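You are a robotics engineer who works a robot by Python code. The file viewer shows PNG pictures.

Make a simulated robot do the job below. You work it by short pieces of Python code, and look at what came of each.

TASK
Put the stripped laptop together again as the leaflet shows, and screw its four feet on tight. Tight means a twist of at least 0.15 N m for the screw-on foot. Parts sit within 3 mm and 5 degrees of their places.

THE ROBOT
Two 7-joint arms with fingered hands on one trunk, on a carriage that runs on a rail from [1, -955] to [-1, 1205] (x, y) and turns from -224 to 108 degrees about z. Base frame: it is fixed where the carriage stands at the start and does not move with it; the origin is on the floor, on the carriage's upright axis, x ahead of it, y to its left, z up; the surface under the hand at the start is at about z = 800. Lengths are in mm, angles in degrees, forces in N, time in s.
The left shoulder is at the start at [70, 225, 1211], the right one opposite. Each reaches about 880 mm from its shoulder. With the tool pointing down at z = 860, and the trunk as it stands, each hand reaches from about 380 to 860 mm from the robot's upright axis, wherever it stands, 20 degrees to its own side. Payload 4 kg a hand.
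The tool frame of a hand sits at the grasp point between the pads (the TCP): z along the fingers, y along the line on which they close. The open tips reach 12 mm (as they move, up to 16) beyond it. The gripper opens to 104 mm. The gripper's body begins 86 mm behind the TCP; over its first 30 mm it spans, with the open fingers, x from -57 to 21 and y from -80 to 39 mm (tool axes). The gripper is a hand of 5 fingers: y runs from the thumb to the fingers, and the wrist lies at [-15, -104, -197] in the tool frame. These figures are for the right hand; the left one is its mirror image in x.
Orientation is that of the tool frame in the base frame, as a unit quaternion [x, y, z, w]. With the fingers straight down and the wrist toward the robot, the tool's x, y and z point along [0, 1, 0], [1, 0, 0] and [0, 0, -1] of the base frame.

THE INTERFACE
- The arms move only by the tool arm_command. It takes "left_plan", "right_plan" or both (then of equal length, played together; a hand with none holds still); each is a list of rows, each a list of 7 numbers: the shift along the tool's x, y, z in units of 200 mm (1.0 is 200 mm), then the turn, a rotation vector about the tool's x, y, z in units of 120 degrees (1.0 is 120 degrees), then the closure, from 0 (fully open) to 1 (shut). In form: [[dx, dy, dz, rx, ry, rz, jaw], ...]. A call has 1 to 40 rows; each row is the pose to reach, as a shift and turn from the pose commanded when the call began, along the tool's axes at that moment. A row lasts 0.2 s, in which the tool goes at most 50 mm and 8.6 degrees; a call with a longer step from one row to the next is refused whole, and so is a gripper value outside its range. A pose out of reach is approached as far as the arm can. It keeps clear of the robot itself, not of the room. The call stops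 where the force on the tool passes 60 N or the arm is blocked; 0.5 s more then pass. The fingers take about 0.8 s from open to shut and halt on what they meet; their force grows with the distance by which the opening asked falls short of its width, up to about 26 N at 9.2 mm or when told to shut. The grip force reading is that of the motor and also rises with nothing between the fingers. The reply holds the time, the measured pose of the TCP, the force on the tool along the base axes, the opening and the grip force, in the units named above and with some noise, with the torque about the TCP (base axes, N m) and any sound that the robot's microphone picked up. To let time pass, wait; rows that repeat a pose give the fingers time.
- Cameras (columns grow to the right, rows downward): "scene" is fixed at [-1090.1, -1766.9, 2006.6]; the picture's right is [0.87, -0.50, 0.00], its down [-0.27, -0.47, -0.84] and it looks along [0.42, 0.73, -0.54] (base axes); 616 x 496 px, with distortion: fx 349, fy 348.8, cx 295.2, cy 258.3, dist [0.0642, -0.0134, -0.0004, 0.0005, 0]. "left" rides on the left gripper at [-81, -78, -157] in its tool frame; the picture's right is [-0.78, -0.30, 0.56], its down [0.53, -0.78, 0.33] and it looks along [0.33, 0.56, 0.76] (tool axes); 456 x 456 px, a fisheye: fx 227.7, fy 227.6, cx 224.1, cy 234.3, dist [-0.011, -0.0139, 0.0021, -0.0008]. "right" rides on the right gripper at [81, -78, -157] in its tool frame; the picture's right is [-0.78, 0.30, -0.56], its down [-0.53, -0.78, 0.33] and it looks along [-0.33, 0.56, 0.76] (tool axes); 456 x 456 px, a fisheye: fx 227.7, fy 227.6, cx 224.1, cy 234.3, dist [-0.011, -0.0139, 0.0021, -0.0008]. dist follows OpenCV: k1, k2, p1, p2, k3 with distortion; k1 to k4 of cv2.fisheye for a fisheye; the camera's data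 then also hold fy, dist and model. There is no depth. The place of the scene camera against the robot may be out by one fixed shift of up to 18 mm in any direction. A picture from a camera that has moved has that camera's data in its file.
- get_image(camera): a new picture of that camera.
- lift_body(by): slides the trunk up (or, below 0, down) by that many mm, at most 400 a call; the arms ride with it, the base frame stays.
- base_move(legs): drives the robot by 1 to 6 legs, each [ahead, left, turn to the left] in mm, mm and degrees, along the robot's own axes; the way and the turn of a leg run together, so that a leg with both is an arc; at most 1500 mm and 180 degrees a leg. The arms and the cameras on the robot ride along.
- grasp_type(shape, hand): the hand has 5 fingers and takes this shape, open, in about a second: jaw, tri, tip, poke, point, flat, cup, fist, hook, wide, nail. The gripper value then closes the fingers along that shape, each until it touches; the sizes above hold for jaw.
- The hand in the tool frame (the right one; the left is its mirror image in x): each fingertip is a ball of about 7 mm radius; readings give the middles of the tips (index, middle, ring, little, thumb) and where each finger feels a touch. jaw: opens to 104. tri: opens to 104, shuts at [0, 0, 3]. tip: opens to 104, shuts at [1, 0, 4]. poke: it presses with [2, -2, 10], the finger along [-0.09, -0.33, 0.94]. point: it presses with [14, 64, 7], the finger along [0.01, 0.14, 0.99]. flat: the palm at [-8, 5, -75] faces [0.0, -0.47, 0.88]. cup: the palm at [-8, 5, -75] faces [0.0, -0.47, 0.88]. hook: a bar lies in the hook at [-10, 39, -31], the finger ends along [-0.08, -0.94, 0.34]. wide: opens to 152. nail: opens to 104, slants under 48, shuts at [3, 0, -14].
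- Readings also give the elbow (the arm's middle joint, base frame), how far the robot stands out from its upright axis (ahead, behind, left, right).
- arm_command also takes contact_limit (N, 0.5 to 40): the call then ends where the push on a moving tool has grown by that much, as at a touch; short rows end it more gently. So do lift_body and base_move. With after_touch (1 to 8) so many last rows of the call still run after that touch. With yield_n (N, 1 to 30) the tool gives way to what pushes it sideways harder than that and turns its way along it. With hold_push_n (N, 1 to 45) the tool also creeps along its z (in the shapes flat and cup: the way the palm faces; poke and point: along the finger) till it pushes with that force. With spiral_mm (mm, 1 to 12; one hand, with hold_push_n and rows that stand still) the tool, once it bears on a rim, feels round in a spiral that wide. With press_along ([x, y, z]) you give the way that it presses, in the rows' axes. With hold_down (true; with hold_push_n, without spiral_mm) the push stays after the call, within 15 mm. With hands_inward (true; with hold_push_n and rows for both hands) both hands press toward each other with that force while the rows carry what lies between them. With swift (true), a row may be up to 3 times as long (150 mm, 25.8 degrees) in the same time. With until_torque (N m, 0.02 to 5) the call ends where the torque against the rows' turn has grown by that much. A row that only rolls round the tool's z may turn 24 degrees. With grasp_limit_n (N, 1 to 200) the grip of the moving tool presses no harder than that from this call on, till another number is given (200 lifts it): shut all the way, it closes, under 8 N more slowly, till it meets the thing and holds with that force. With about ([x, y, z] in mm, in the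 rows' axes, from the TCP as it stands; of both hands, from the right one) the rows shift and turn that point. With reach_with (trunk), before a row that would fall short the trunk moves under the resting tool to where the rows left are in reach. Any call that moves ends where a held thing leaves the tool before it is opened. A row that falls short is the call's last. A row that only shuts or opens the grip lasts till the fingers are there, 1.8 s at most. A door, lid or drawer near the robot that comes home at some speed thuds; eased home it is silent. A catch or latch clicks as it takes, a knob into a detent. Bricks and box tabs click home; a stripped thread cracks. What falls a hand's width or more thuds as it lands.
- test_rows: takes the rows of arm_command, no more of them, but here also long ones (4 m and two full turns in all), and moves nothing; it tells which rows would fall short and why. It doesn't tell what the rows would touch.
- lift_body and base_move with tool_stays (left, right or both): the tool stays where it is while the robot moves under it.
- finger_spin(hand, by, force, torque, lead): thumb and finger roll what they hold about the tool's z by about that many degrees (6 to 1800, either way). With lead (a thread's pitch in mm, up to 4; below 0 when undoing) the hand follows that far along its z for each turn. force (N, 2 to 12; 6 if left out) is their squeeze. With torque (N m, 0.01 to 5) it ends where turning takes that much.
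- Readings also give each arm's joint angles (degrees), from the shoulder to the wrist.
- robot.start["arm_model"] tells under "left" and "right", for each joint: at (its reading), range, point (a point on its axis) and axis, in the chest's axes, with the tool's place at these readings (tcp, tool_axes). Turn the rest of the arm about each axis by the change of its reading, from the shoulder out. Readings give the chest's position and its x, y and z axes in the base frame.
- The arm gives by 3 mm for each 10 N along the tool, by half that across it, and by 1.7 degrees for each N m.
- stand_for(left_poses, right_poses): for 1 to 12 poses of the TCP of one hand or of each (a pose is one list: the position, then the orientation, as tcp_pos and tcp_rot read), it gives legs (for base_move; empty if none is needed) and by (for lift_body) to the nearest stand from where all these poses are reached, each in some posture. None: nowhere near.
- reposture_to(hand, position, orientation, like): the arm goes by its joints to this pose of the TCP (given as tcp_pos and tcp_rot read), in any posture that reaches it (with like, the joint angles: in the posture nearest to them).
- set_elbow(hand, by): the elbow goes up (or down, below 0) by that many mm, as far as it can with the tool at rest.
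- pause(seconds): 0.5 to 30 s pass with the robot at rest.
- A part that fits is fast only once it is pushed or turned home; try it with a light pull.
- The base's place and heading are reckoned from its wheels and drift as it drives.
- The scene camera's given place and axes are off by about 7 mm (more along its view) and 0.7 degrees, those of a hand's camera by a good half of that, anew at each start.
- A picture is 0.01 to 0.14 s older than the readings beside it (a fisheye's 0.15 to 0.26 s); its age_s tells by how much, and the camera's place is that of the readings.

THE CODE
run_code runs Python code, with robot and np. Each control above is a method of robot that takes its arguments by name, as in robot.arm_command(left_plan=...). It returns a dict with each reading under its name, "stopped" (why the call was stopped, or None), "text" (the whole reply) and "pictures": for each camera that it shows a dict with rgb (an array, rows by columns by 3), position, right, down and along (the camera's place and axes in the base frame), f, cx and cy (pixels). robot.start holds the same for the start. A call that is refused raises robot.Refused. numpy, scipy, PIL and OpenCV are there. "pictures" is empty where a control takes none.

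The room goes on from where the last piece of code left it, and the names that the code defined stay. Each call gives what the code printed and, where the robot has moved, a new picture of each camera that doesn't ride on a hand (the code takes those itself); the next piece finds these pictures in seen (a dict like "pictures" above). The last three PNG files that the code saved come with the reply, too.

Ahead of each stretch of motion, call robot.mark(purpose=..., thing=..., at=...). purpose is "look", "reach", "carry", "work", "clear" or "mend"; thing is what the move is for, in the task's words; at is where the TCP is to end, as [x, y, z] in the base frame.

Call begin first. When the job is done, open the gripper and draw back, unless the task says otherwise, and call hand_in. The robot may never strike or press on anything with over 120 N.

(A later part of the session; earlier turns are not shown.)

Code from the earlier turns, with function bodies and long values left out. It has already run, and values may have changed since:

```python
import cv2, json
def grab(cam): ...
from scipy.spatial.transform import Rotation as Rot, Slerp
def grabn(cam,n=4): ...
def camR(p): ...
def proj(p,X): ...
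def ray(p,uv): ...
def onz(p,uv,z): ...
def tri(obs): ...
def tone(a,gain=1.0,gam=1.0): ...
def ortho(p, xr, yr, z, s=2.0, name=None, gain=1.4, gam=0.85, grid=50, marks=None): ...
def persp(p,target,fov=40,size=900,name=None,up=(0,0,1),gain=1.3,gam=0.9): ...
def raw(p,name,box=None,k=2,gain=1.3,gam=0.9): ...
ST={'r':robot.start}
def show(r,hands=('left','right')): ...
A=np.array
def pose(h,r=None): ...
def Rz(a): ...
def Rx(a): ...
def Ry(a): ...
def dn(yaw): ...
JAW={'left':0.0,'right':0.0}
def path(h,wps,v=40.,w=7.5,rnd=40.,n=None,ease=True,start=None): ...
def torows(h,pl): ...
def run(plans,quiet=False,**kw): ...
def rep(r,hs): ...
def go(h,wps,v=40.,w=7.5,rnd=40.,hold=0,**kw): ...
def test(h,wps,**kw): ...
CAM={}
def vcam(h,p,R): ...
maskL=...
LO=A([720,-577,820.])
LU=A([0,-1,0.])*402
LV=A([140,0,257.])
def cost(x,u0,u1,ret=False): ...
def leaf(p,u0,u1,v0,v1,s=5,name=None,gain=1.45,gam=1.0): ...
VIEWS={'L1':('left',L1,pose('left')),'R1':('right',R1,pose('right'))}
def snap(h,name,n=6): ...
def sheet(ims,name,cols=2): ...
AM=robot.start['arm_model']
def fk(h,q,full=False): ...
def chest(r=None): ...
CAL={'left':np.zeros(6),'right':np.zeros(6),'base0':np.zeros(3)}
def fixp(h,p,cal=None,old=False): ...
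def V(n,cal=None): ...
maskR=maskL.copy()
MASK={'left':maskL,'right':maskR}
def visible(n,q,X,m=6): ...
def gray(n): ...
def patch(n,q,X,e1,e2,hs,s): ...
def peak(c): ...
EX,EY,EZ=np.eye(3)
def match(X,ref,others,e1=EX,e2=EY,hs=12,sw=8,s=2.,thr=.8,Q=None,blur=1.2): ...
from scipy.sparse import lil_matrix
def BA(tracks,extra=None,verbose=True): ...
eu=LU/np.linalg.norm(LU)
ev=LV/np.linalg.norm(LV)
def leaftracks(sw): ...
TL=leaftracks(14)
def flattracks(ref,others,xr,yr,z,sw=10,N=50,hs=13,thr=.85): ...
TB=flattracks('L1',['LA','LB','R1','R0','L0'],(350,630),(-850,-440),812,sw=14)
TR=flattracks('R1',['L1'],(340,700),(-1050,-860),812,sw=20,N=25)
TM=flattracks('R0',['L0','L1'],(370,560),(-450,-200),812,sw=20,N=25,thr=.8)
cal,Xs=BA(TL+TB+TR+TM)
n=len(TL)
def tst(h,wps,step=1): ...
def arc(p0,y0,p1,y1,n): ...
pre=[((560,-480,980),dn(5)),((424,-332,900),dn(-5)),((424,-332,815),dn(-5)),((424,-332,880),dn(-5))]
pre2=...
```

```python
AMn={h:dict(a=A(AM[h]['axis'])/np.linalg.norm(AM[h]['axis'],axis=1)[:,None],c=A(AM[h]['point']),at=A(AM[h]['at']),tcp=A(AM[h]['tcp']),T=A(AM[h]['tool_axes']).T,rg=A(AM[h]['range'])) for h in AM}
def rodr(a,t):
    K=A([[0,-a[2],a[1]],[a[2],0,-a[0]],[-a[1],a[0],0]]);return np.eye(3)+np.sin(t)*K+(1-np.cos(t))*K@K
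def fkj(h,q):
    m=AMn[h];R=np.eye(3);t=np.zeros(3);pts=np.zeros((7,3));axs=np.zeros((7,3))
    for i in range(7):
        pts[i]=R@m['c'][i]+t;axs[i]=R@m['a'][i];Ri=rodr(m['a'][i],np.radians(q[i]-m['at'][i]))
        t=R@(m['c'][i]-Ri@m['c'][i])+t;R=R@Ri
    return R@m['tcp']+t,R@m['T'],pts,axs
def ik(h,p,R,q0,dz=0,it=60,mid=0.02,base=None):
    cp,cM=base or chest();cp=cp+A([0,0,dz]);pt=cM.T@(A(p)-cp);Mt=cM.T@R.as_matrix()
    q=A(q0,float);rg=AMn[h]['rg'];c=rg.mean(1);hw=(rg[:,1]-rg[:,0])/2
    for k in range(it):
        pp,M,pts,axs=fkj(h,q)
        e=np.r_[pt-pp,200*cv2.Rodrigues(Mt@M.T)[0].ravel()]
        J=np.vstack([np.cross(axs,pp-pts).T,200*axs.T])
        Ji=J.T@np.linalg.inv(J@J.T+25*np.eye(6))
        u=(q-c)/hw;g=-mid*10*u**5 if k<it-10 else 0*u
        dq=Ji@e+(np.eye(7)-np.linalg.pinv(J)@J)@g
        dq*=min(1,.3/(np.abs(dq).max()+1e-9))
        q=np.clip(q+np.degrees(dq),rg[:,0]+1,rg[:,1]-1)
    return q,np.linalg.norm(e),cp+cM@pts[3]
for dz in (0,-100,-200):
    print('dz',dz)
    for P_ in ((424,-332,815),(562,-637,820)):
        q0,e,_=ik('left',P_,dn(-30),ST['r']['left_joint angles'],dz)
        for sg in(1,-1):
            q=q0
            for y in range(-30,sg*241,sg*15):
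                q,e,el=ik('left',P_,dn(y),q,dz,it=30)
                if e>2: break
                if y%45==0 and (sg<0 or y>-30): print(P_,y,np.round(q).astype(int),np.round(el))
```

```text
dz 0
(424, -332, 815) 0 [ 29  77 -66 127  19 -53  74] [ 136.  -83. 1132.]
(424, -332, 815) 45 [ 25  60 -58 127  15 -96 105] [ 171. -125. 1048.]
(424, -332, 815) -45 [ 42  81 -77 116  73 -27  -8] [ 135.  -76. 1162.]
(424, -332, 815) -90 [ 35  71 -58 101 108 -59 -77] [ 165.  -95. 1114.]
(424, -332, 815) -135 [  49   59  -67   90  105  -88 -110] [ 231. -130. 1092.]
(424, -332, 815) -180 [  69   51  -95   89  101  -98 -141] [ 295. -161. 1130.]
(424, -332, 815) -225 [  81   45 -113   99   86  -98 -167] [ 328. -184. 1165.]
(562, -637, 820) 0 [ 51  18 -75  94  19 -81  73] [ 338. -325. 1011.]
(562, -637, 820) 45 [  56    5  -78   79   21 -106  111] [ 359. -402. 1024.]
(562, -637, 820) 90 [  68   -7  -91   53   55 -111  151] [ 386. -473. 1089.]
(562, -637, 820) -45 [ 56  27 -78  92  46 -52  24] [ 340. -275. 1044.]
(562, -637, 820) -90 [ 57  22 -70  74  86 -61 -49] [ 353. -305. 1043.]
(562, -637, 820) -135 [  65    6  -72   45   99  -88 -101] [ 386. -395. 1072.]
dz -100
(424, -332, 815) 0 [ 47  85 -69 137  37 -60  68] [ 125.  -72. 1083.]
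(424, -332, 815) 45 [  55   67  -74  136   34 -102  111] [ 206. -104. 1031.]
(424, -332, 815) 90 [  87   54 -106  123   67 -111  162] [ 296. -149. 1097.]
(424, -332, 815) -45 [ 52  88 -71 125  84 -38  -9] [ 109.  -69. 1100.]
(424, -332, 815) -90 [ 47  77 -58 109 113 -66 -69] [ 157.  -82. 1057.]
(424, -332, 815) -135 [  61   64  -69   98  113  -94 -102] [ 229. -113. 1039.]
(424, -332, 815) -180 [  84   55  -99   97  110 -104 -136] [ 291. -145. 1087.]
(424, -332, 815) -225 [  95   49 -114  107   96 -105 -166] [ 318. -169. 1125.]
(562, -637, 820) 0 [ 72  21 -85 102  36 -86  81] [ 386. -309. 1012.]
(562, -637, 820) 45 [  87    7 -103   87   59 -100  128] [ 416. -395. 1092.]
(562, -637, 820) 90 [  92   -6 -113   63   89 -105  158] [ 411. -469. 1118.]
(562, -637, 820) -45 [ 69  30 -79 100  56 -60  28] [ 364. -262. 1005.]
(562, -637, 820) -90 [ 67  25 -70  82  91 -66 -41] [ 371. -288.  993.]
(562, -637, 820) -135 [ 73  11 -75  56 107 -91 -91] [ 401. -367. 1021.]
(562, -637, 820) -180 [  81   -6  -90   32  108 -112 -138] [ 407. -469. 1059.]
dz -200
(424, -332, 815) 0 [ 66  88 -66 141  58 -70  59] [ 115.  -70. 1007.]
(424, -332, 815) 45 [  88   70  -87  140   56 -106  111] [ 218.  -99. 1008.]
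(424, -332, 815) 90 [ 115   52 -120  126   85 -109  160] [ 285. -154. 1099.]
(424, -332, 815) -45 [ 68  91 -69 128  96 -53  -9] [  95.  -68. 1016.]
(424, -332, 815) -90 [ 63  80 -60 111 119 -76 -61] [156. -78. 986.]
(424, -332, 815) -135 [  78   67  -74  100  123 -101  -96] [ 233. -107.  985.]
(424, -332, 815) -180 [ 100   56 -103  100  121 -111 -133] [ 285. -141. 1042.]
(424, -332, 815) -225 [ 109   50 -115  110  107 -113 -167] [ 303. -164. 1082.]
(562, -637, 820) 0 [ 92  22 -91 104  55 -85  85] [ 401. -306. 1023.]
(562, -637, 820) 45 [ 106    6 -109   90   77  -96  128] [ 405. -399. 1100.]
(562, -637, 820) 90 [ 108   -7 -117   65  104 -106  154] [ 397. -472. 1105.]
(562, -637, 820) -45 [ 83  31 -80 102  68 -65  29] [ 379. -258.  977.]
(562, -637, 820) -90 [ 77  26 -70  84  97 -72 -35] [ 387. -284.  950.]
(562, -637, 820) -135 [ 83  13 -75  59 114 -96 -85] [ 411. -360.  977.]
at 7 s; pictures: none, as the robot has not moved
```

```python
def camclear(h,q):
    pp,M,pts,axs=fkj(h,q);c=pp+M@CAM[h][0];a,b=pts[3],pts[5]
    t=np.clip((c-a)@(b-a)/((b-a)@(b-a)),0,1);return np.linalg.norm(c-a-t*(b-a))
for dz in (0,100,200):
    print('dz',dz)
    for P_ in ((424,-332,815),(424,-332,880),(562,-637,820)):
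        q0,e,_=ik('left',P_,dn(-30),ST['r']['left_joint angles'],dz)
        for sg in(1,-1):
            q=q0
            for y in range(-35,sg*241,sg*15):
                q,e,el=ik('left',P_,dn(y),q,dz,it=30)
                if e>2: break
                if y in(-5,40,85,-140,-170,-185,-215): print(P_,y,np.round(q).astype(int),np.round(el),round(camclear('left',q)))
```

```text
dz 0
(424, -332, 815) -5 [ 29  78 -66 127  21 -49  69] [ 133.  -81. 1138.] 107
(424, -332, 815) 40 [ 24  61 -58 128  15 -92 102] [ 164. -119. 1055.] 107
(424, -332, 815) -140 [  51   58  -70   89  105  -90 -113] [ 239. -133. 1095.] 65
(424, -332, 815) -170 [  66   53  -89   88  103  -96 -134] [ 284. -154. 1121.] 83
(424, -332, 815) -185 [  71   50  -97   90  100  -98 -144] [ 300. -164. 1134.] 91
(424, -332, 815) -215 [  78   46 -109   96   90  -99 -162] [ 323. -180. 1157.] 103
(424, -332, 880) -5 [ 41  84 -69 134  32 -53  65] [ 125.  -73. 1174.] 107
(424, -332, 880) 40 [ 41  67 -67 135  26 -97 105] [ 187. -104. 1106.] 107
(424, -332, 880) 85 [  73   55  -97  123   55 -112  155] [ 282. -145. 1148.] 107
(424, -332, 880) -140 [  59   62  -72   95  110  -94 -108] [ 238. -121. 1127.] 55
(424, -332, 880) -170 [  75   56  -92   94  109 -100 -130] [ 281. -142. 1158.] 76
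(424, -332, 880) -185 [  80   53 -100   96  106 -102 -141] [ 297. -153. 1172.] 86
(424, -332, 880) -215 [  88   49 -110  102   96 -103 -160] [ 318. -169. 1196.] 101
(562, -637, 820) -5 [ 51  20 -74  95  20 -78  68] [ 335. -317. 1012.] 107
(562, -637, 820) 40 [  54    7  -77   82   18 -104  106] [ 355. -394. 1017.] 107
(562, -637, 820) 85 [  67   -5  -90   56   50 -111  147] [ 385. -465. 1082.] 107
(562, -637, 820) -140 [  66    4  -74   41   99  -90 -106] [ 389. -408. 1078.] 58
(562, -637, 820) -170 [  71  -14  -76    9   90 -105 -145] [ 378. -530. 1114.] 90
dz 100
(424, -332, 815) -5 [ 15  67 -60 112   8 -42  70] [ 130. -104. 1169.] 107
(424, -332, 815) 40 [  5  49 -44 113   0 -81  94] [ 116. -163. 1080.] 107
(424, -332, 815) 85 [  -1    7   -9  103  -31 -102   89] [  88. -372.  974.] 107
(424, -332, 815) -140 [  42   50  -68   75   98  -85 -122] [ 243. -165. 1143.] 79
(424, -332, 815) -170 [  54   45  -86   74   95  -91 -141] [ 286. -185. 1164.] 93
(424, -332, 815) -185 [  58   43  -93   76   92  -92 -150] [ 302. -194. 1174.] 98
(424, -332, 815) -215 [  65   40 -107   83   83  -92 -166] [ 325. -208. 1195.] 106
(424, -332, 880) -5 [ 23  74 -64 122  16 -47  70] [ 134.  -87. 1215.] 107
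(424, -332, 880) 40 [ 16  57 -52 123   9 -89  99] [ 148. -132. 1127.] 107
(424, -332, 880) -140 [  48   55  -69   85  102  -88 -116] [ 240. -142. 1177.] 70
(424, -332, 880) -170 [  61   50  -88   84  100  -95 -136] [ 285. -163. 1201.] 86
(424, -332, 880) -185 [  66   48  -96   86   97  -96 -146] [ 301. -173. 1213.] 94
(424, -332, 880) -215 [  74   45 -108   92   87  -97 -163] [ 324. -188. 1235.] 104
(562, -637, 820) -5 [ 38  15 -68  82   8 -66  63] [ 289. -344. 1054.] 107
(562, -637, 820) 40 [ 35  -1 -60  68  -7 -92  95] [ 281. -437. 1042.] 107
(562, -637, 820) 85 [  46  -17  -52   35   -2 -103  129] [ 311. -528. 1098.] 107
dz 200
(424, -332, 815) -5 [ 11  55 -62  94  -2 -33  73] [ 131. -141. 1209.] 107
(424, -332, 815) 40 [ -1  37 -39  95 -11 -67  92] [  92. -216. 1132.] 107
(424, -332, 815) 85 [ -1   6 -11  84 -30 -88 100] [  91. -374. 1074.] 107
(424, -332, 815) -140 [ 45  39 -84  53 -74  75  44] [ 276. -213. 1218.] 96
(424, -332, 815) -170 [ 49  34 -92  52 -84  82  27] [ 302. -241. 1220.] 103
(424, -332, 815) -185 [ 51  32 -96  54 -89  84  20] [ 310. -249. 1223.] 105
(424, -332, 815) -215 [  53   31 -103   63 -103   85    7] [ 319. -255. 1229.] 107
(424, -332, 880) -5 [ 12  62 -59 106   5 -39  70] [ 127. -116. 1245.] 107
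(424, -332, 880) 40 [  2  44 -41 107  -5 -77  92] [ 102. -182. 1159.] 107
(424, -332, 880) 85 [ -2   5  -8  97 -32 -97  92] [  84. -380. 1073.] 107
(424, -332, 880) -140 [ 50  48 -85  69 -73  77  52] [ 268. -174. 1256.] 90
(424, -332, 880) -170 [ 56  42 -94  68 -82  85  35] [ 300. -201. 1261.] 98
(424, -332, 880) -185 [ 58  40 -99  70 -86  87  27] [ 311. -211. 1265.] 102
(424, -332, 880) -215 [  61   37 -106   77  -99   89   12] [ 324. -222. 1273.] 106
(562, -637, 820) -5 [ 31   7 -65  62  -1 -51  63] [ 261. -386. 1127.] 107
(562, -637, 820) 40 [ 34  -8 -61  43 -11 -74 101] [ 271. -477. 1142.] 107
at 7 s; pictures: none, as the robot has not moved
```

```python
robot.mark(purpose='reach',thing='main board',at=[424,-332,815])
r=robot.lift_body(by=100);ST['r']=r;rep(r,['left','right'])
r=robot.grasp_type(shape='nail',hand='left');ST['r']=r;rep(r,['left']);print(r['left_fingertips'])
p0=pose('left')[0]
for mid in ((560,-480,980),(480,-380,930)):
    pre2=[(mid,dn(-30))]+arc(mid,-30,(424,-332,880),-185,12)+[((424,-332,803),dn(-185)),((424,-332,860),dn(-185))]
    print(tst('left',pre2+arc((424,-332,860),-185,(562,-637,860),0,12)+[((562,-637,806),dn(0))]))
pre=[((560,-480,980),dn(5)),((424,-332,900),dn(-5)),((424,-332,803),dn(-5)),((424,-332,860),dn(-5))]
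print(tst('left',pre+arc((424,-332,860),-5,(562,-637,860),-180,12)+[((562,-637,806),dn(-180))]))
LC=snap('left','LC');raw(LC,'l.png')
```

```text
t 8.9 stopped: None 
  left [ 721.7 -685.5 1089.3] yaw/ry/rx [ 23.6 -15.9  28. ] F [-0.9, 0.4, 0.3] T [0.0, 0.0, 0.0] gap 103.7 gf 0.0 J [82, -15, -96, 42, 24, -90, 77]
  right [  404.4 -1069.3  1139.7] yaw/ry/rx [-1.1  0.2  0. ] F [-0.9, -0.7, 0.3] T [0.01, 0.0, -0.03] gap 103.4 gf 0.0 J [-4, 146, -33, 128, 32, 1, 101]
t 9.8 stopped: None 
  left [ 721.5 -686.1 1089.5] yaw/ry/rx [ 23.6 -15.8  27.9] F [-0.7, 0.4, -0.3] T [0.04, 0.03, 0.0] gap 98.4 gf 0.0 J [82, -15, -96, 42, 24, -90, 77]
[[-1.7, 58.3, 2.2], [9.3, -2.7, -45.7], [25.2, -7.5, -52.6], [37.0, -8.7, -55.2], [0.2, -59.5, 2.6]]
left hand would fall short: row 12, 13, 14, 15, 16, 17 (row 12: the arm would meet the robot's body; short by 5.0 mm and 86.0 degrees; another posture of the arm reaches the last pose; with reach_with the robot looks for a place from which the rows are in reach)
left hand would fall short: row 12, 13, 14, 15, 16, 17 (row 12: the arm would meet the robot's body; short by 1.0 mm and 82.0 degrees; another posture of the arm reaches the last pose; with reach_with the robot looks for a place from which the rows are in reach)
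left hand would fall short: row 15, 16, 17 (row 15: the arm would meet the robot's body; short by 11.0 mm and 134.0 degrees; the last pose is in reach with the trunk moved by -150.0 mm; with reach_with the robot looks for a place from which the rows are in reach)
at 10 s; pictures: scene, l.png
```

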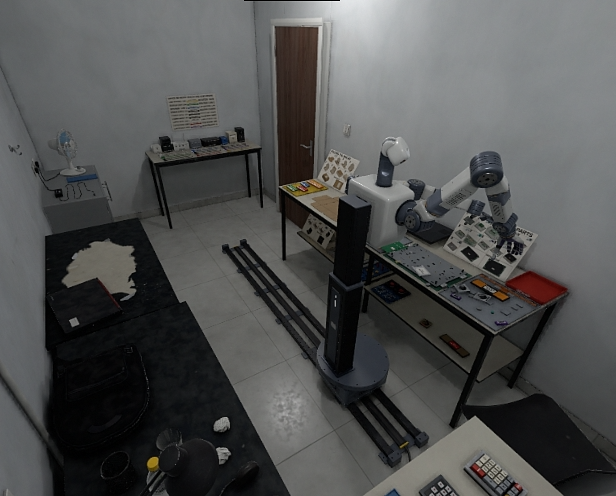

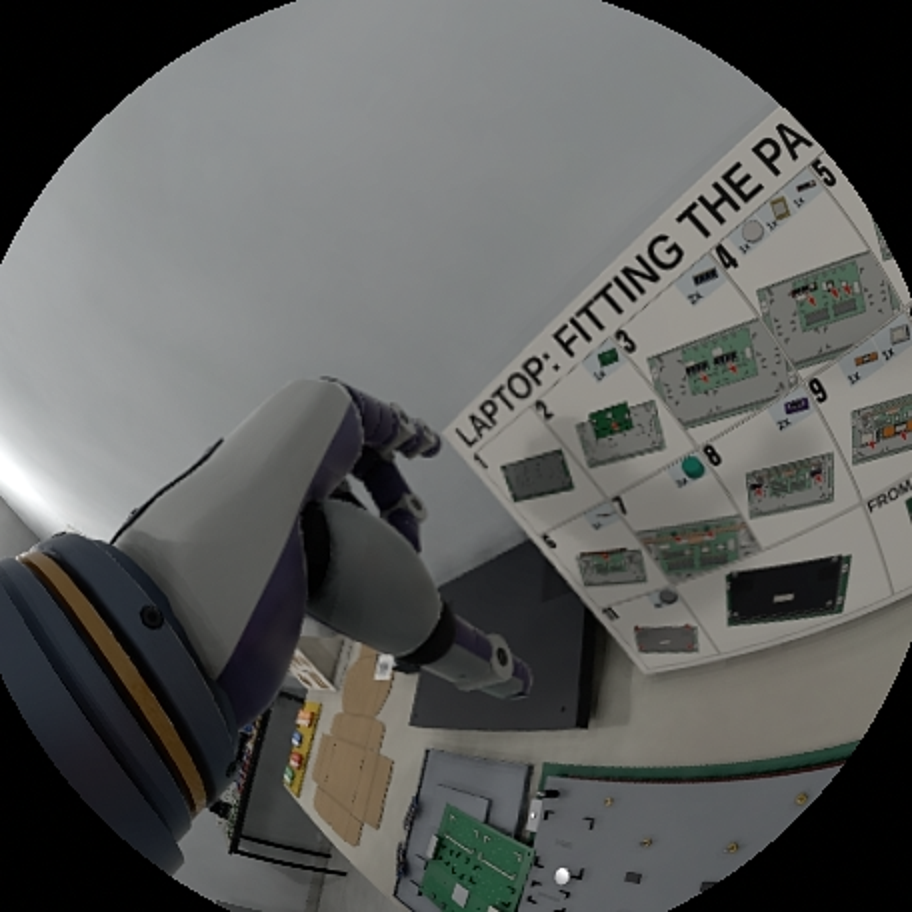

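```python
def torows(h,pl):
    p0,R0_=pose(h);out=[];prev=np.zeros(3)
    for p,R,j in pl:
        v=(R0_.inv()*R).as_rotvec();a=np.linalg.norm(v)
        if a>1e-6:
            alt=v*(a-2*np.pi)/a
            if np.linalg.norm(alt-prev)<np.linalg.norm(v-prev): v=alt
        prev=v
        out.append([*map(float,R0_.inv().apply(p-p0)/200),*map(float,np.degrees(v)/120),float(np.clip(j,0,1))])
    return out
for mid in ((560,-480,980),(480,-380,930)):
    pre2=[(mid,dn(-30))]+arc(mid,-30,(424,-332,880),-185,12)+[((424,-332,803),dn(-185)),((424,-332,860),dn(-185))]
    print(tst('left',pre2+arc((424,-332,860),-185,(562,-637,860),0,12)+[((562,-637,806),dn(0))]))
print(tst('left',pre+arc((424,-332,860),-5,(562,-637,860),-180,12)+[((562,-637,806),dn(-180))]))
```

```text
every row is in reach
every row is in reach
left hand would fall short: row 16, 17 (row 16: the arm is stretched; short by 28.0 mm and 15.0 degrees; the last pose is in reach with the trunk moved by -150.0 mm; with reach_with the robot looks for a place from which the rows are in reach)
at 10 s; pictures: scene
```

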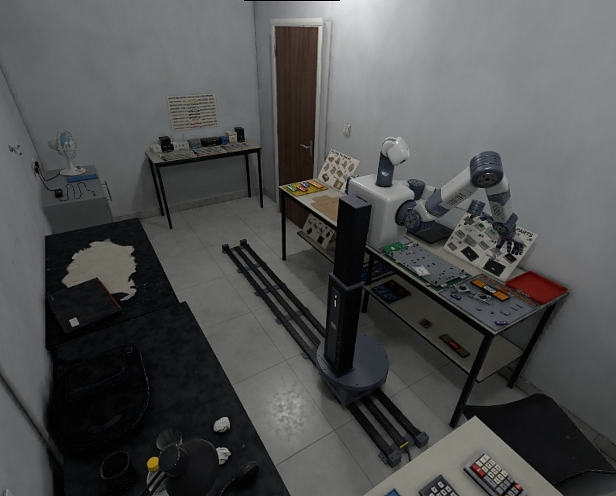

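```python
def check(plans):
    N=max(len(v) for v in plans.values())
    t=robot.test_rows(**{h+'_plan':torows(h,list(pl)+[pl[-1]]*(N-len(pl))) for h,pl in plans.items()})['text'].split('\n')
    bad=[l for l in t if 'fall short' in l]
    if bad: raise RuntimeError(' '.join(bad))
def go(h,wps,v=40.,w=7.5,rnd=40.,hold=0,chk=True,**kw):
    pl=path(h,wps,v,w,rnd); pl+=[pl[-1]]*hold
    if chk: check({h:pl})
    r=run({h:pl},**kw); tips(h,r); return r
TIPS=[]
def tips(h,r=None,pr=False):
    r=r or ST['r'];t=A(r[h+'_fingertips']);TIPS.append((h,r[h+'_shape'],JAW[h],r[h+'_finger_gap'],r[h+'_grasp_force'],t[0],t[4]))
    print('   jaw %.3f index'%JAW[h],t[0],'thumb',t[4])
go('left',[([540,-500,930],dn(-70),.4)],v=45,w=8)
LD=snap('left','LD');raw(LD,'l.png')
go('left',[([470,-390,895],dn(-130),.5),([424,-332,870],dn(-185),.57)],v=45,w=8)
LE=snap('left','LE');raw(LE,'r.png')
ortho(V('LE'),(340,580),(-470,-190),815,s=4.5,name='s.png',grid=20)
```

```text
t 13.1 stopped: None ["left joints allow a turn about the tool's z of: [150.0, 0.0]"]
  left [ 541.9 -498.7  930.3] yaw/ry/rx [-70.2   0.2   0.1] F [0.2, 0.2, 0.1] T [0.01, -0.01, -0.06] gap 63.6 gf 0.1 J [78, 46, -105, 93, 101, -34, -33]
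    left joints allow a turn about the tool's z of [150.0, 0.0]
   jaw 0.400 index [ 0.1 37.9 -2.2] thumb [  0.2 -38.   -3.6]
t 16.7 stopped: None ["left joints allow a turn about the tool's z of: [50.0, -130.0]"]
  left [ 421.4 -334.   871.5] yaw/ry/rx [174.8  -0.2  -0. ] F [-0.3, -0.5, -0.7] T [-0.02, 0.0, -0.02] gap 44.6 gf 0.0 J [72, 47, -106, 86, 101, -90, -147]
    left joints allow a turn about the tool's z of [50.0, -130.0]
   jaw 0.570 index [ -0.9  29.2 -13.7] thumb [ -0.6 -30.7 -14.8]
at 17 s; pictures: scene, l.png, r.png, s.png
```

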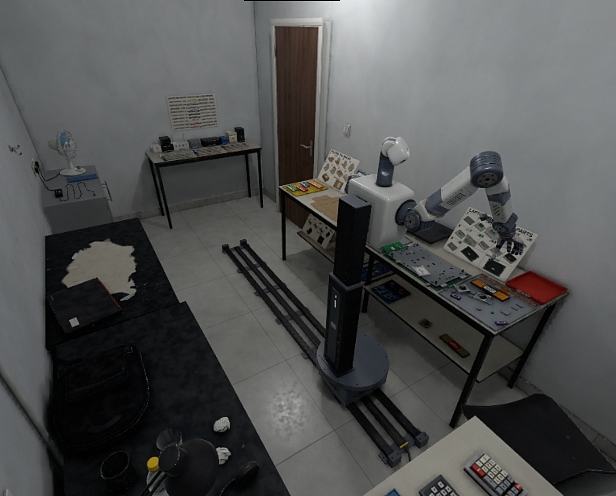

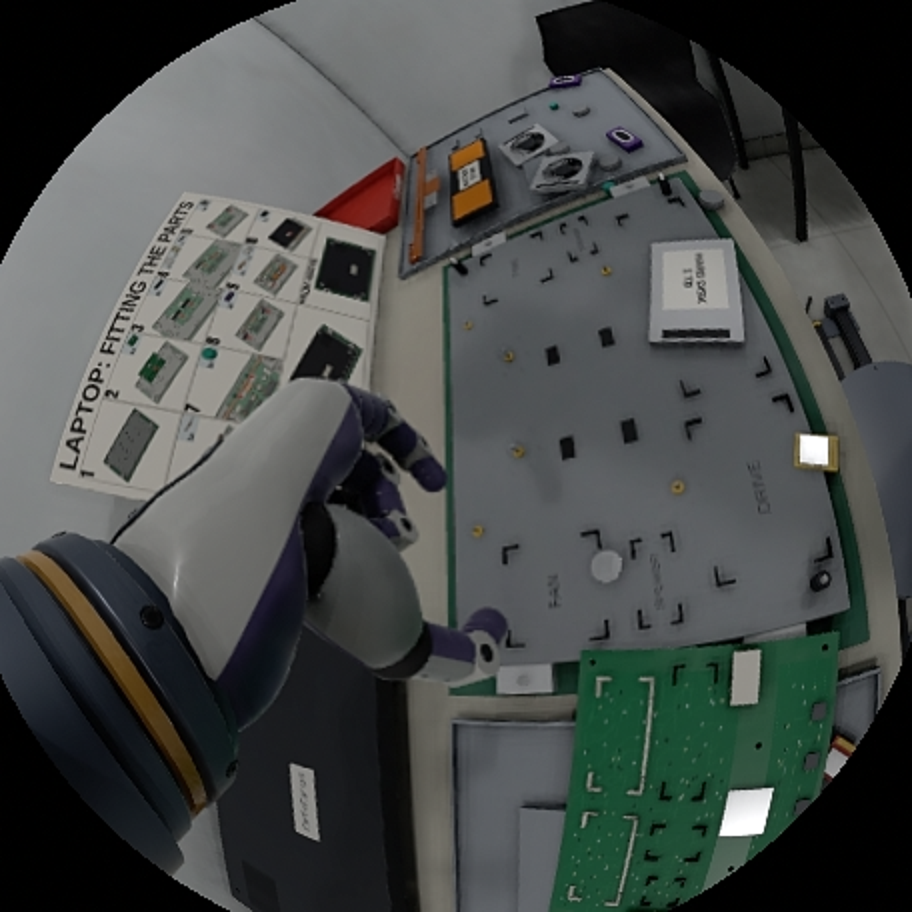

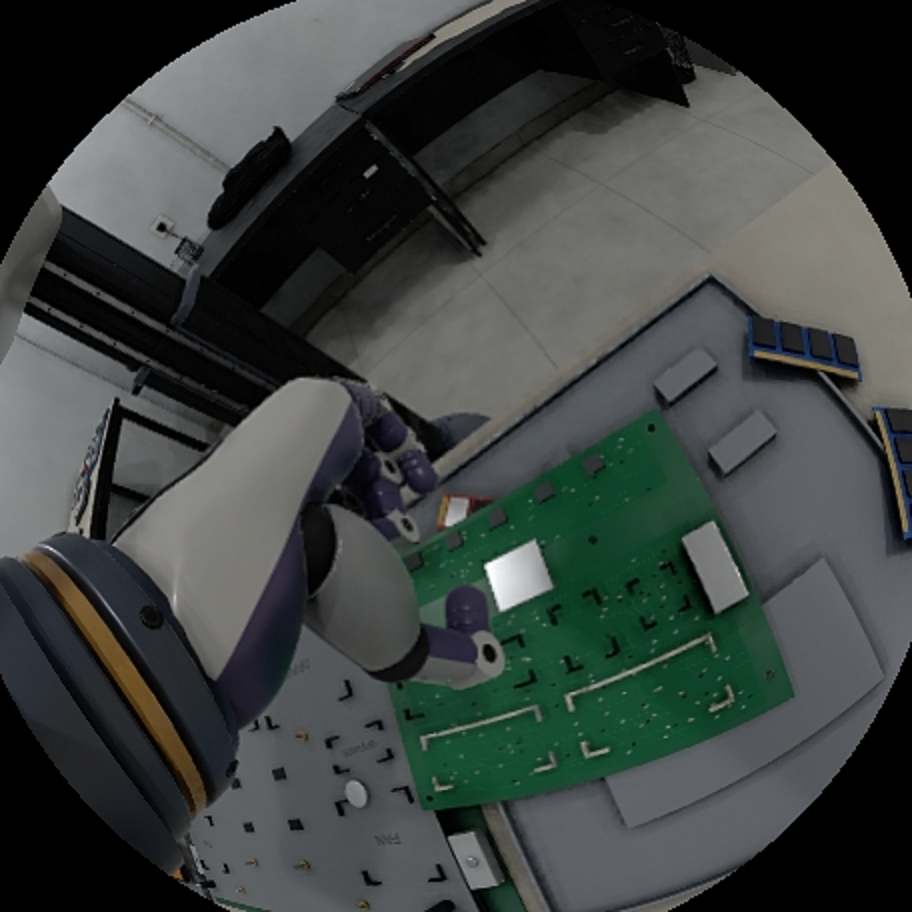

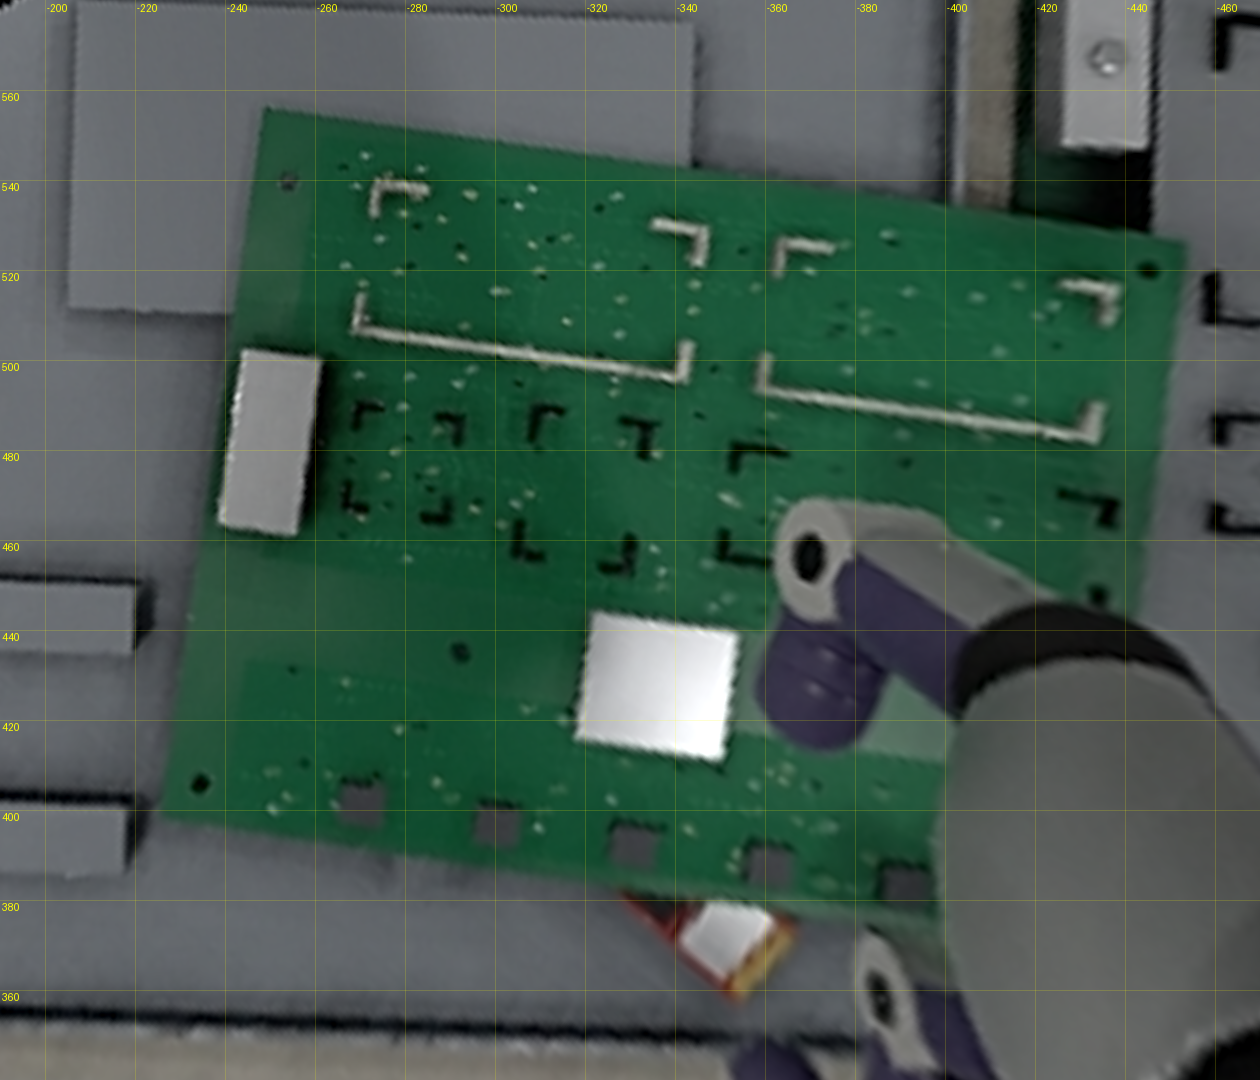

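```python
a=grab('left');b=grab('left')
print(a['age_s'],b['age_s'],a['position'],LE['position'],a['right'],LE['right'])
print(np.abs(a['rgb']-LE['rgb']).mean(),np.abs(a['rgb'].astype(float)-b['rgb']).mean())
LE2=snap('left','LE2')
sheet([ortho(V(n),(340,660),(-560,-180),813,s=2,grid=20) for n in('LE','LE2','LD','LC')],'s.png')
```

```text
0.215 0.215 [ 505.1 -257.7 1027.2] [ 505.1 -257.7 1027.2] [ 0.3641  0.7457 -0.558 ] [ 0.3641  0.7457 -0.558 ]
0.639358 2.2483953395916694
at 17 s; pictures: s.png
```

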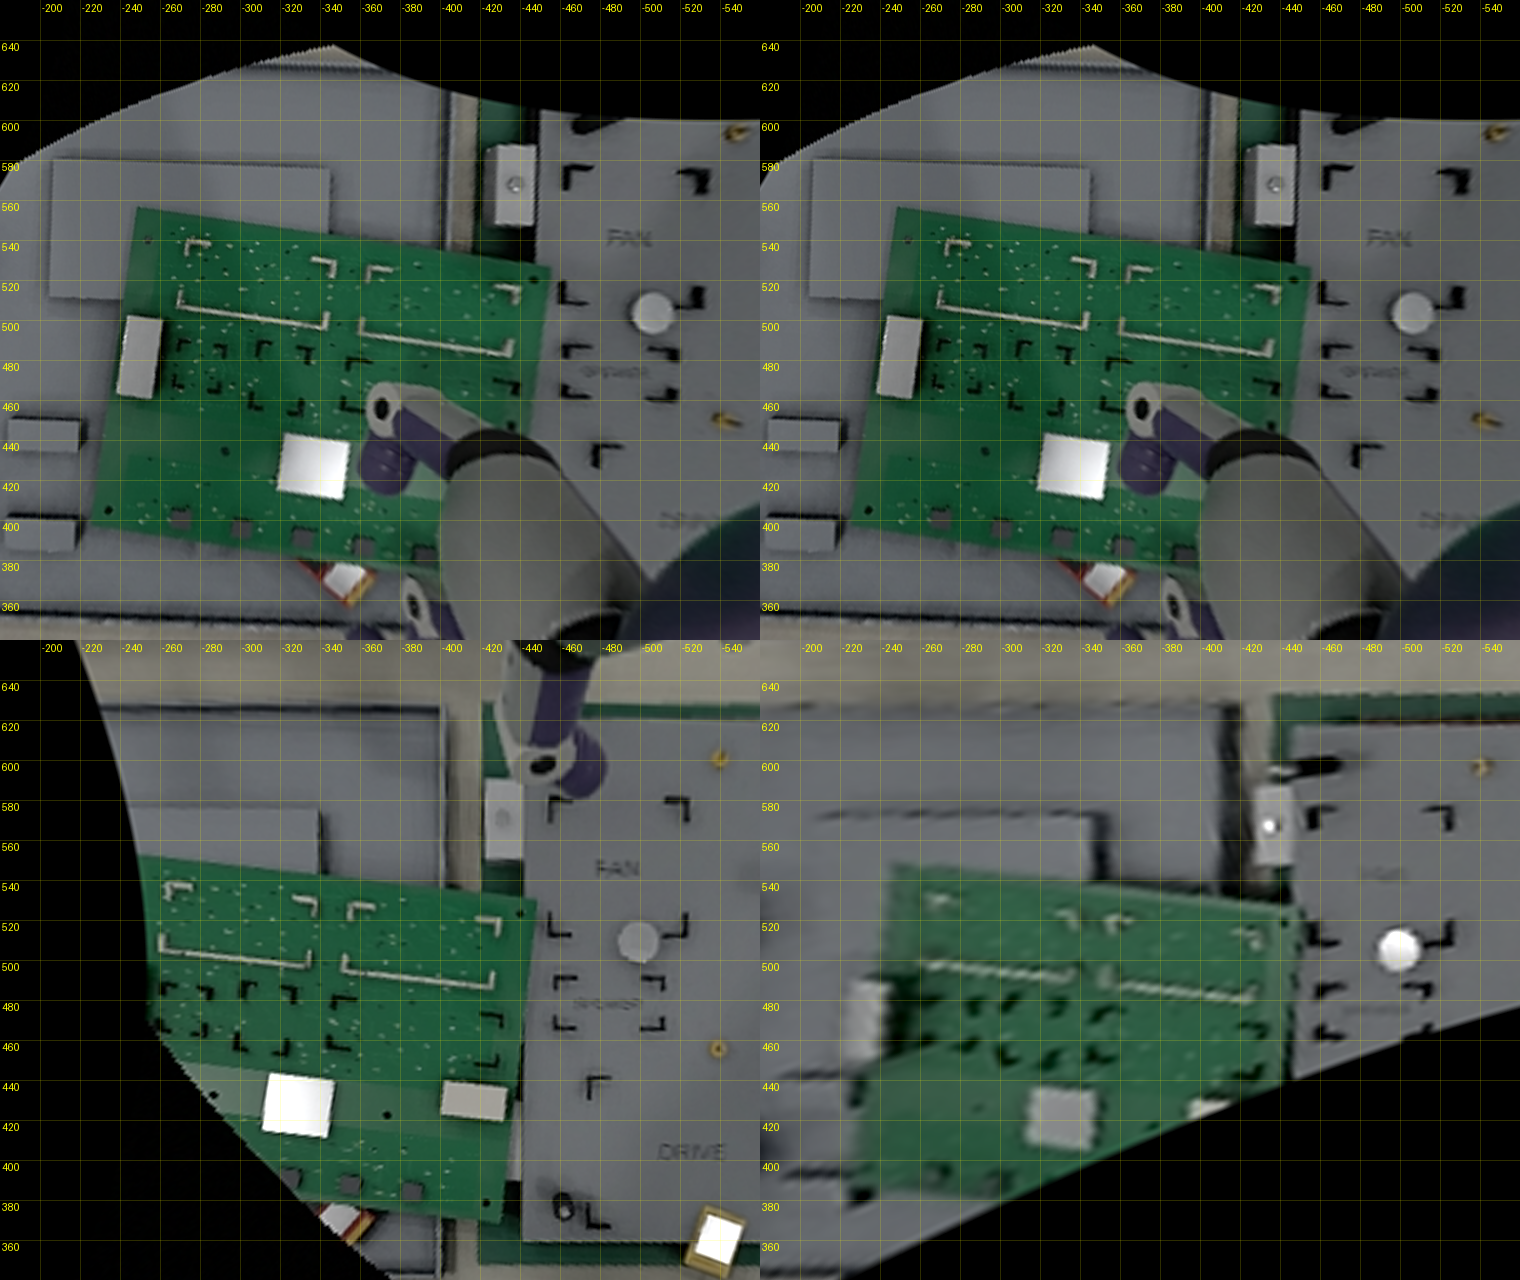

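```python
r=robot.pause(seconds=0.5);ST['r']=r;rep(r,['left'])
LE2=snap('left','LE2');print(LE2['position'],LE2['right'],LE['position'],LE['right'])
sheet([ortho(V(n),(340,660),(-560,-180),813,s=2,grid=20) for n in('LE','LE2')],'s.png')
```

```text
t 17.2 stopped: None 
  left [ 421.6 -334.   871.7] yaw/ry/rx [174.9  -0.2  -0. ] F [0.4, -0.1, 0.9] T [0.0, 0.01, 0.01] gap 44.6 gf 0.0 J [72, 47, -106, 85, 101, -90, -147]
    left_mean force [-0.12, -0.2, 0.3]
[ 505.1 -257.7 1027.5] [ 0.3622  0.747  -0.5574] [ 505.1 -257.7 1027.2] [ 0.3641  0.7457 -0.558 ]
at 17 s; pictures: scene, s.png
```

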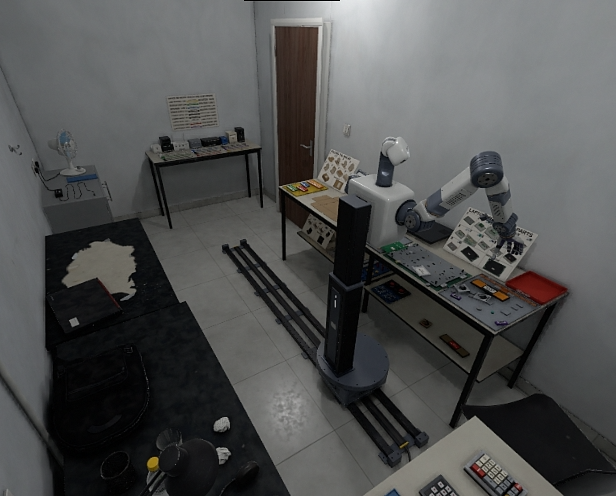

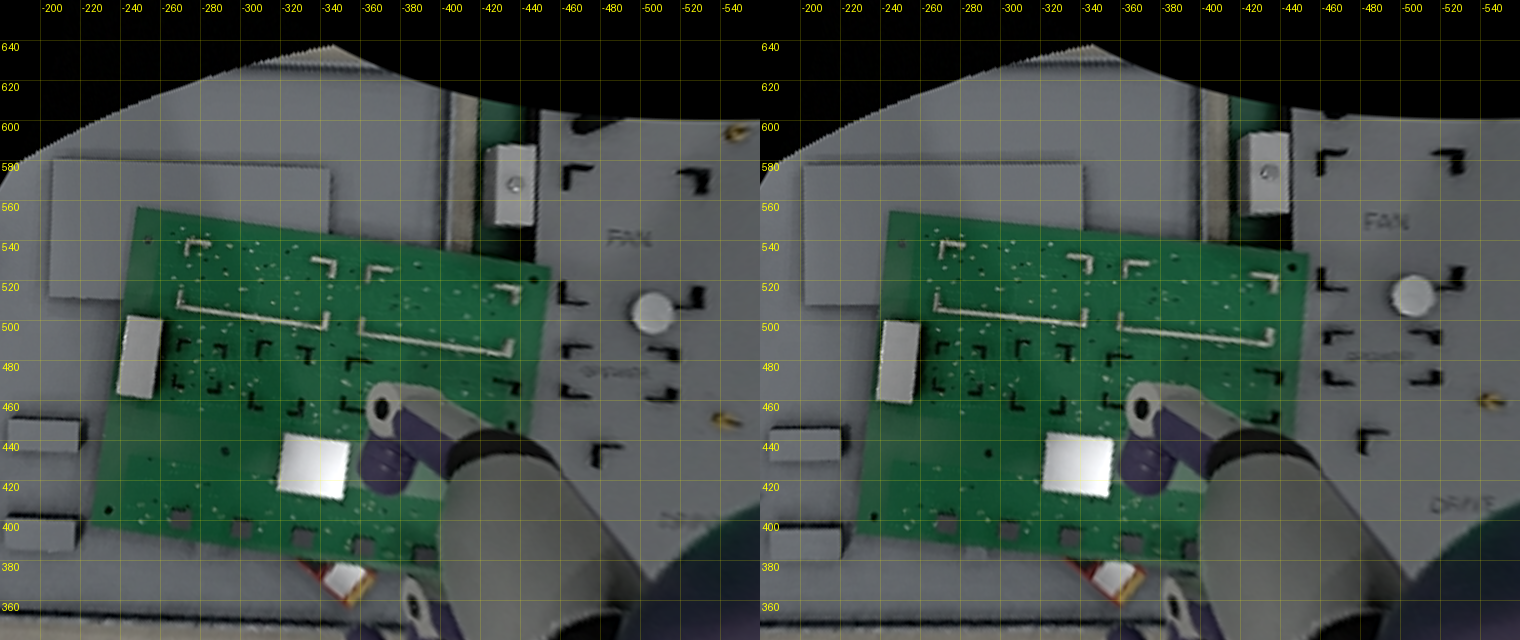

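```python
R2=snap('right','R2')
del VIEWS['LE']
LOOSE={'LA','LB','LD'};SEMI={'L1','R1'}
DV={}
def V(n,cal=None):
    h,p,_=VIEWS[n]
    if cal is None:
        cal=dict(CAL);cal[h]=CAL[h]+DV.get(n,0)
    return fixp(h,p,cal,n in('L0','R0'))
from scipy.optimize._numdiff import approx_derivative, group_columns
from scipy.sparse import diags, identity
from scipy.sparse.linalg import spsolve
def BA(tracks,verbose=True):
    names=sorted({n for X,o in tracks for n,_ in o})
    idx={n:[(k,uv) for k,(X,o) in enumerate(tracks) for m,uv in o if m==n] for n in names}
    I={n:A([k for k,_ in idx[n]]) for n in names};U={n:A([uv for _,uv in idx[n]]) for n in names}
    NP=15+6*len(names)
    def unpack(x): return {'left':x[:6],'right':x[6:12],'base0':x[12:15]},x[NP:].reshape(-1,3)
    pv=lambda n:[1.5]*3+[6]*3 if n in LOOSE else [.1]*3+[2]*3 if n in SEMI else [.04]*3+[.3]*3
    pri=np.r_[[.3]*3,2.5,2.5,4,[.3]*3,2.5,2.5,4,8,8,.6,np.concatenate([pv(n) for n in names])]
    def f(x):
        cal,Xs=unpack(x);out=[]
        for j,n in enumerate(names):
            h=VIEWS[n][0];c=dict(cal);c[h]=cal[h]+x[15+6*j:21+6*j]
            out.append((proj(V(n,c),Xs[I[n]])-U[n]).ravel()/.25)
        return np.concatenate(out+[x[:NP]/pri])
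    x0=np.r_[CAL['left'],CAL['right'],CAL['base0'],np.concatenate([DV.get(n,np.zeros(6)) for n in names]),A([X for X,_ in tracks]).ravel()]
    m=len(f(x0));S=lil_matrix((m,len(x0)),dtype=int);r0=0
    for j,n in enumerate(names):
        for k in I[n]:
            S[r0:r0+2,:15]=1;S[r0:r0+2,15+6*j:21+6*j]=1;S[r0:r0+2,NP+3*k:NP+3*k+3]=1;r0+=2
    for k in range(NP): S[r0+k,k]=1
    S=S.tocsr();grp=group_columns(S);x=x0.copy()
    for it in range(16):
        r=f(x);J=approx_derivative(f,x,method='2-point',abs_step=1e-4,sparsity=(S,grp))
        e=np.repeat(np.hypot(r[:r0:2],r[1:r0:2]),2);c=20 if it<2 else 6 if it<6 else 2.
        w=np.r_[1/(1+(e/c)**2),np.ones(NP)]
        H=(J.T@diags(w)@J+1e-5*identity(len(x))).tocsc();x=x-spsolve(H,J.T@(w*r))
    cal,Xs=unpack(x);r=f(x)
    Hd=H.toarray();cov=np.linalg.inv(Hd[:NP,:NP]-Hd[:NP,NP:]@np.linalg.solve(Hd[NP:,NP:],Hd[NP:,:NP]))[:15,:15]
    dv={n:x[15+6*j:21+6*j] for j,n in enumerate(names)}
    if verbose:
        r1=0
        for n in names:
            e=r[r1:r1+2*len(I[n])].reshape(-1,2)*.25;r1+=2*len(I[n]);print(n,len(e),round(float(np.median(np.hypot(*e.T))),2),np.round(dv[n],2))
        print({k:np.round(v,2) for k,v in cal.items()});print('sd',np.round(np.sqrt(np.diag(cov)),2))
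    CAL.update(cal);DV.update(dv)
    return Xs
def leaftracks(sw):
    Q={n:V(n) for n in VIEWS};T=[]
    for u in np.linspace(.06,.94,10):
        for v in np.linspace(.08,.94,7):
            X=LO+u*LU+v*LV;o=match(X,'LA',['LB','LC','LD','L1','R1','R2','R0'],eu,ev,hs=18,sw=sw,s=1.5,Q=Q,thr=.85,blur=1.8)
            if o: T.append((tri([(Q[n],uv) for n,uv in o])[0],o))
    return T
def alltracks():
    TL=leaftracks(14)
    TB=flattracks('LD',['L1','LA','LB','LC','LE2','R1','R2','R0','L0'],(350,630),(-850,-440),813,sw=12,N=60)
    TR=flattracks('R1',['L1','R2','LD'],(340,700),(-1150,-860),817,sw=14,N=35)
    TM=flattracks('LE2',['R0','L0','L1','LD','LC'],(370,600),(-450,-100),815,sw=12,N=60,thr=.85)
    return TL,TB,TR,TM
for it in range(2):
    TL,TB,TR,TM=alltracks();Xs=BA(TL+TB+TR+TM,verbose=it==1)
n=len(TL);print(np.round(Xs[n:n+len(TB)]).tolist());print(np.round(Xs[-len(TM):]).tolist())
```

```text
L0 28 0.13 [ 0.02 -0.    0.01  0.01  0.09 -0.08]
L1 142 0.13 [ 0.05  0.04  0.15 -0.57  1.12  0.86]
LA 76 0.14 [ 0.07  0.02  0.   -0.   -1.33  0.9 ]
LB 42 0.15 [ 0.03  0.1   0.07  1.51 -1.08 -0.46]
LC 53 0.1 [-0.02 -0.   -0.01  0.04 -0.05  0.1 ]
LD 82 0.11 [ 0.29  0.28  0.35 -0.53 -0.25  0.49]
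LE2 49 0.15 [-0.01 -0.   -0.03 -0.07 -0.03 -0.05]
R0 53 0.21 [ 0.   -0.01 -0.03  0.01 -0.07  0.11]
R1 104 0.11 [-0.06 -0.05  0.08  0.53 -1.84 -0.87]
R2 111 0.11 [ 0.01  0.02  0.01  0.    0.13 -0.01]
{'left': array([ 0.21, -0.04, -0.39, -2.23,  1.44, -0.94]), 'right': array([ 0.13,  0.15, -0.24,  1.63,  1.75, 13.27]), 'base0': array([0.53, 2.59, 0.16])}
sd [0.09 0.09 0.1  1.07 0.72 1.01 0.12 0.07 0.1  1.21 0.96 1.37 1.32 1.35
 0.06]
[[358.0, -533.0, 815.0], [368.0, -550.0, 815.0], [394.0, -636.0, 819.0], [438.0, -649.0, 819.0], [407.0, -686.0, 819.0], [526.0, -583.0, 812.0], [469.0, -817.0, 813.0], [598.0, -804.0, 816.0], [526.0, -673.0, 812.0], [482.0, -673.0, 812.0], [401.0, -667.0, 819.0], [436.0, -834.0, 811.0], [382.0, -796.0, 814.0], [570.0, -818.0, 814.0], [523.0, -819.0, 813.0], [370.0, -580.0, 813.0], [483.0, -582.0, 812.0], [436.0, -795.0, 814.0], [546.0, -836.0, 810.0], [469.0, -761.0, 813.0], [488.0, -817.0, 813.0], [512.0, -514.0, 814.0], [469.0, -513.0, 813.0], [489.0, -762.0, 813.0], [363.0, -448.0, 812.0], [513.0, -752.0, 814.0], [578.0, -524.0, 813.0], [425.0, -847.0, 811.0], [488.0, -512.0, 813.0], [417.0, -739.0, 819.0], [578.0, -756.0, 814.0], [376.0, -603.0, 813.0], [431.0, -581.0, 813.0], [489.0, -461.0, 813.0], [365.0, -729.0, 818.0], [441.0, -479.0, 813.0], [387.0, -717.0, 819.0], [469.0, -461.0, 813.0], [436.0, -603.0, 813.0], [515.0, -459.0, 813.0], [370.0, -479.0, 813.0], [524.0, -525.0, 813.0], [530.0, -445.0, 812.0], [570.0, -841.0, 811.0], [393.0, -845.0, 811.0], [374.0, -783.0, 813.0], [410.0, -841.0, 810.0], [351.0, -800.0, 807.0]]
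[[416.0, -346.0, 818.0], [595.0, -442.0, 811.0], [547.0, -443.0, 811.0], [494.0, -255.0, 822.0], [419.0, -321.0, 817.0], [440.0, -322.0, 817.0], [461.0, -252.0, 821.0], [375.0, -361.0, 814.0], [446.0, -117.0, 805.0], [474.0, -121.0, 805.0], [555.0, -428.0, 810.0], [589.0, -429.0, 806.0], [390.0, -216.0, 810.0], [518.0, -431.0, 816.0], [529.0, -350.0, 788.0], [488.0, -427.0, 817.0], [498.0, -336.0, 817.0], [442.0, -216.0, 810.0], [404.0, -167.0, 816.0], [431.0, -104.0, 804.0], [534.0, -272.0, 815.0], [376.0, -341.0, 814.0], [524.0, -361.0, 816.0], [469.0, -435.0, 814.0], [506.0, -268.0, 819.0], [538.0, -421.0, 803.0], [483.0, -330.0, 815.0], [454.0, -327.0, 817.0], [572.0, -431.0, 810.0], [547.0, -337.0, 809.0], [409.0, -125.0, 807.0], [428.0, -214.0, 810.0], [550.0, -245.0, 811.0], [422.0, -137.0, 809.0], [482.0, -289.0, 814.0], [487.0, -310.0, 814.0]]
at 17 s; pictures: none, as the robot has not moved
```

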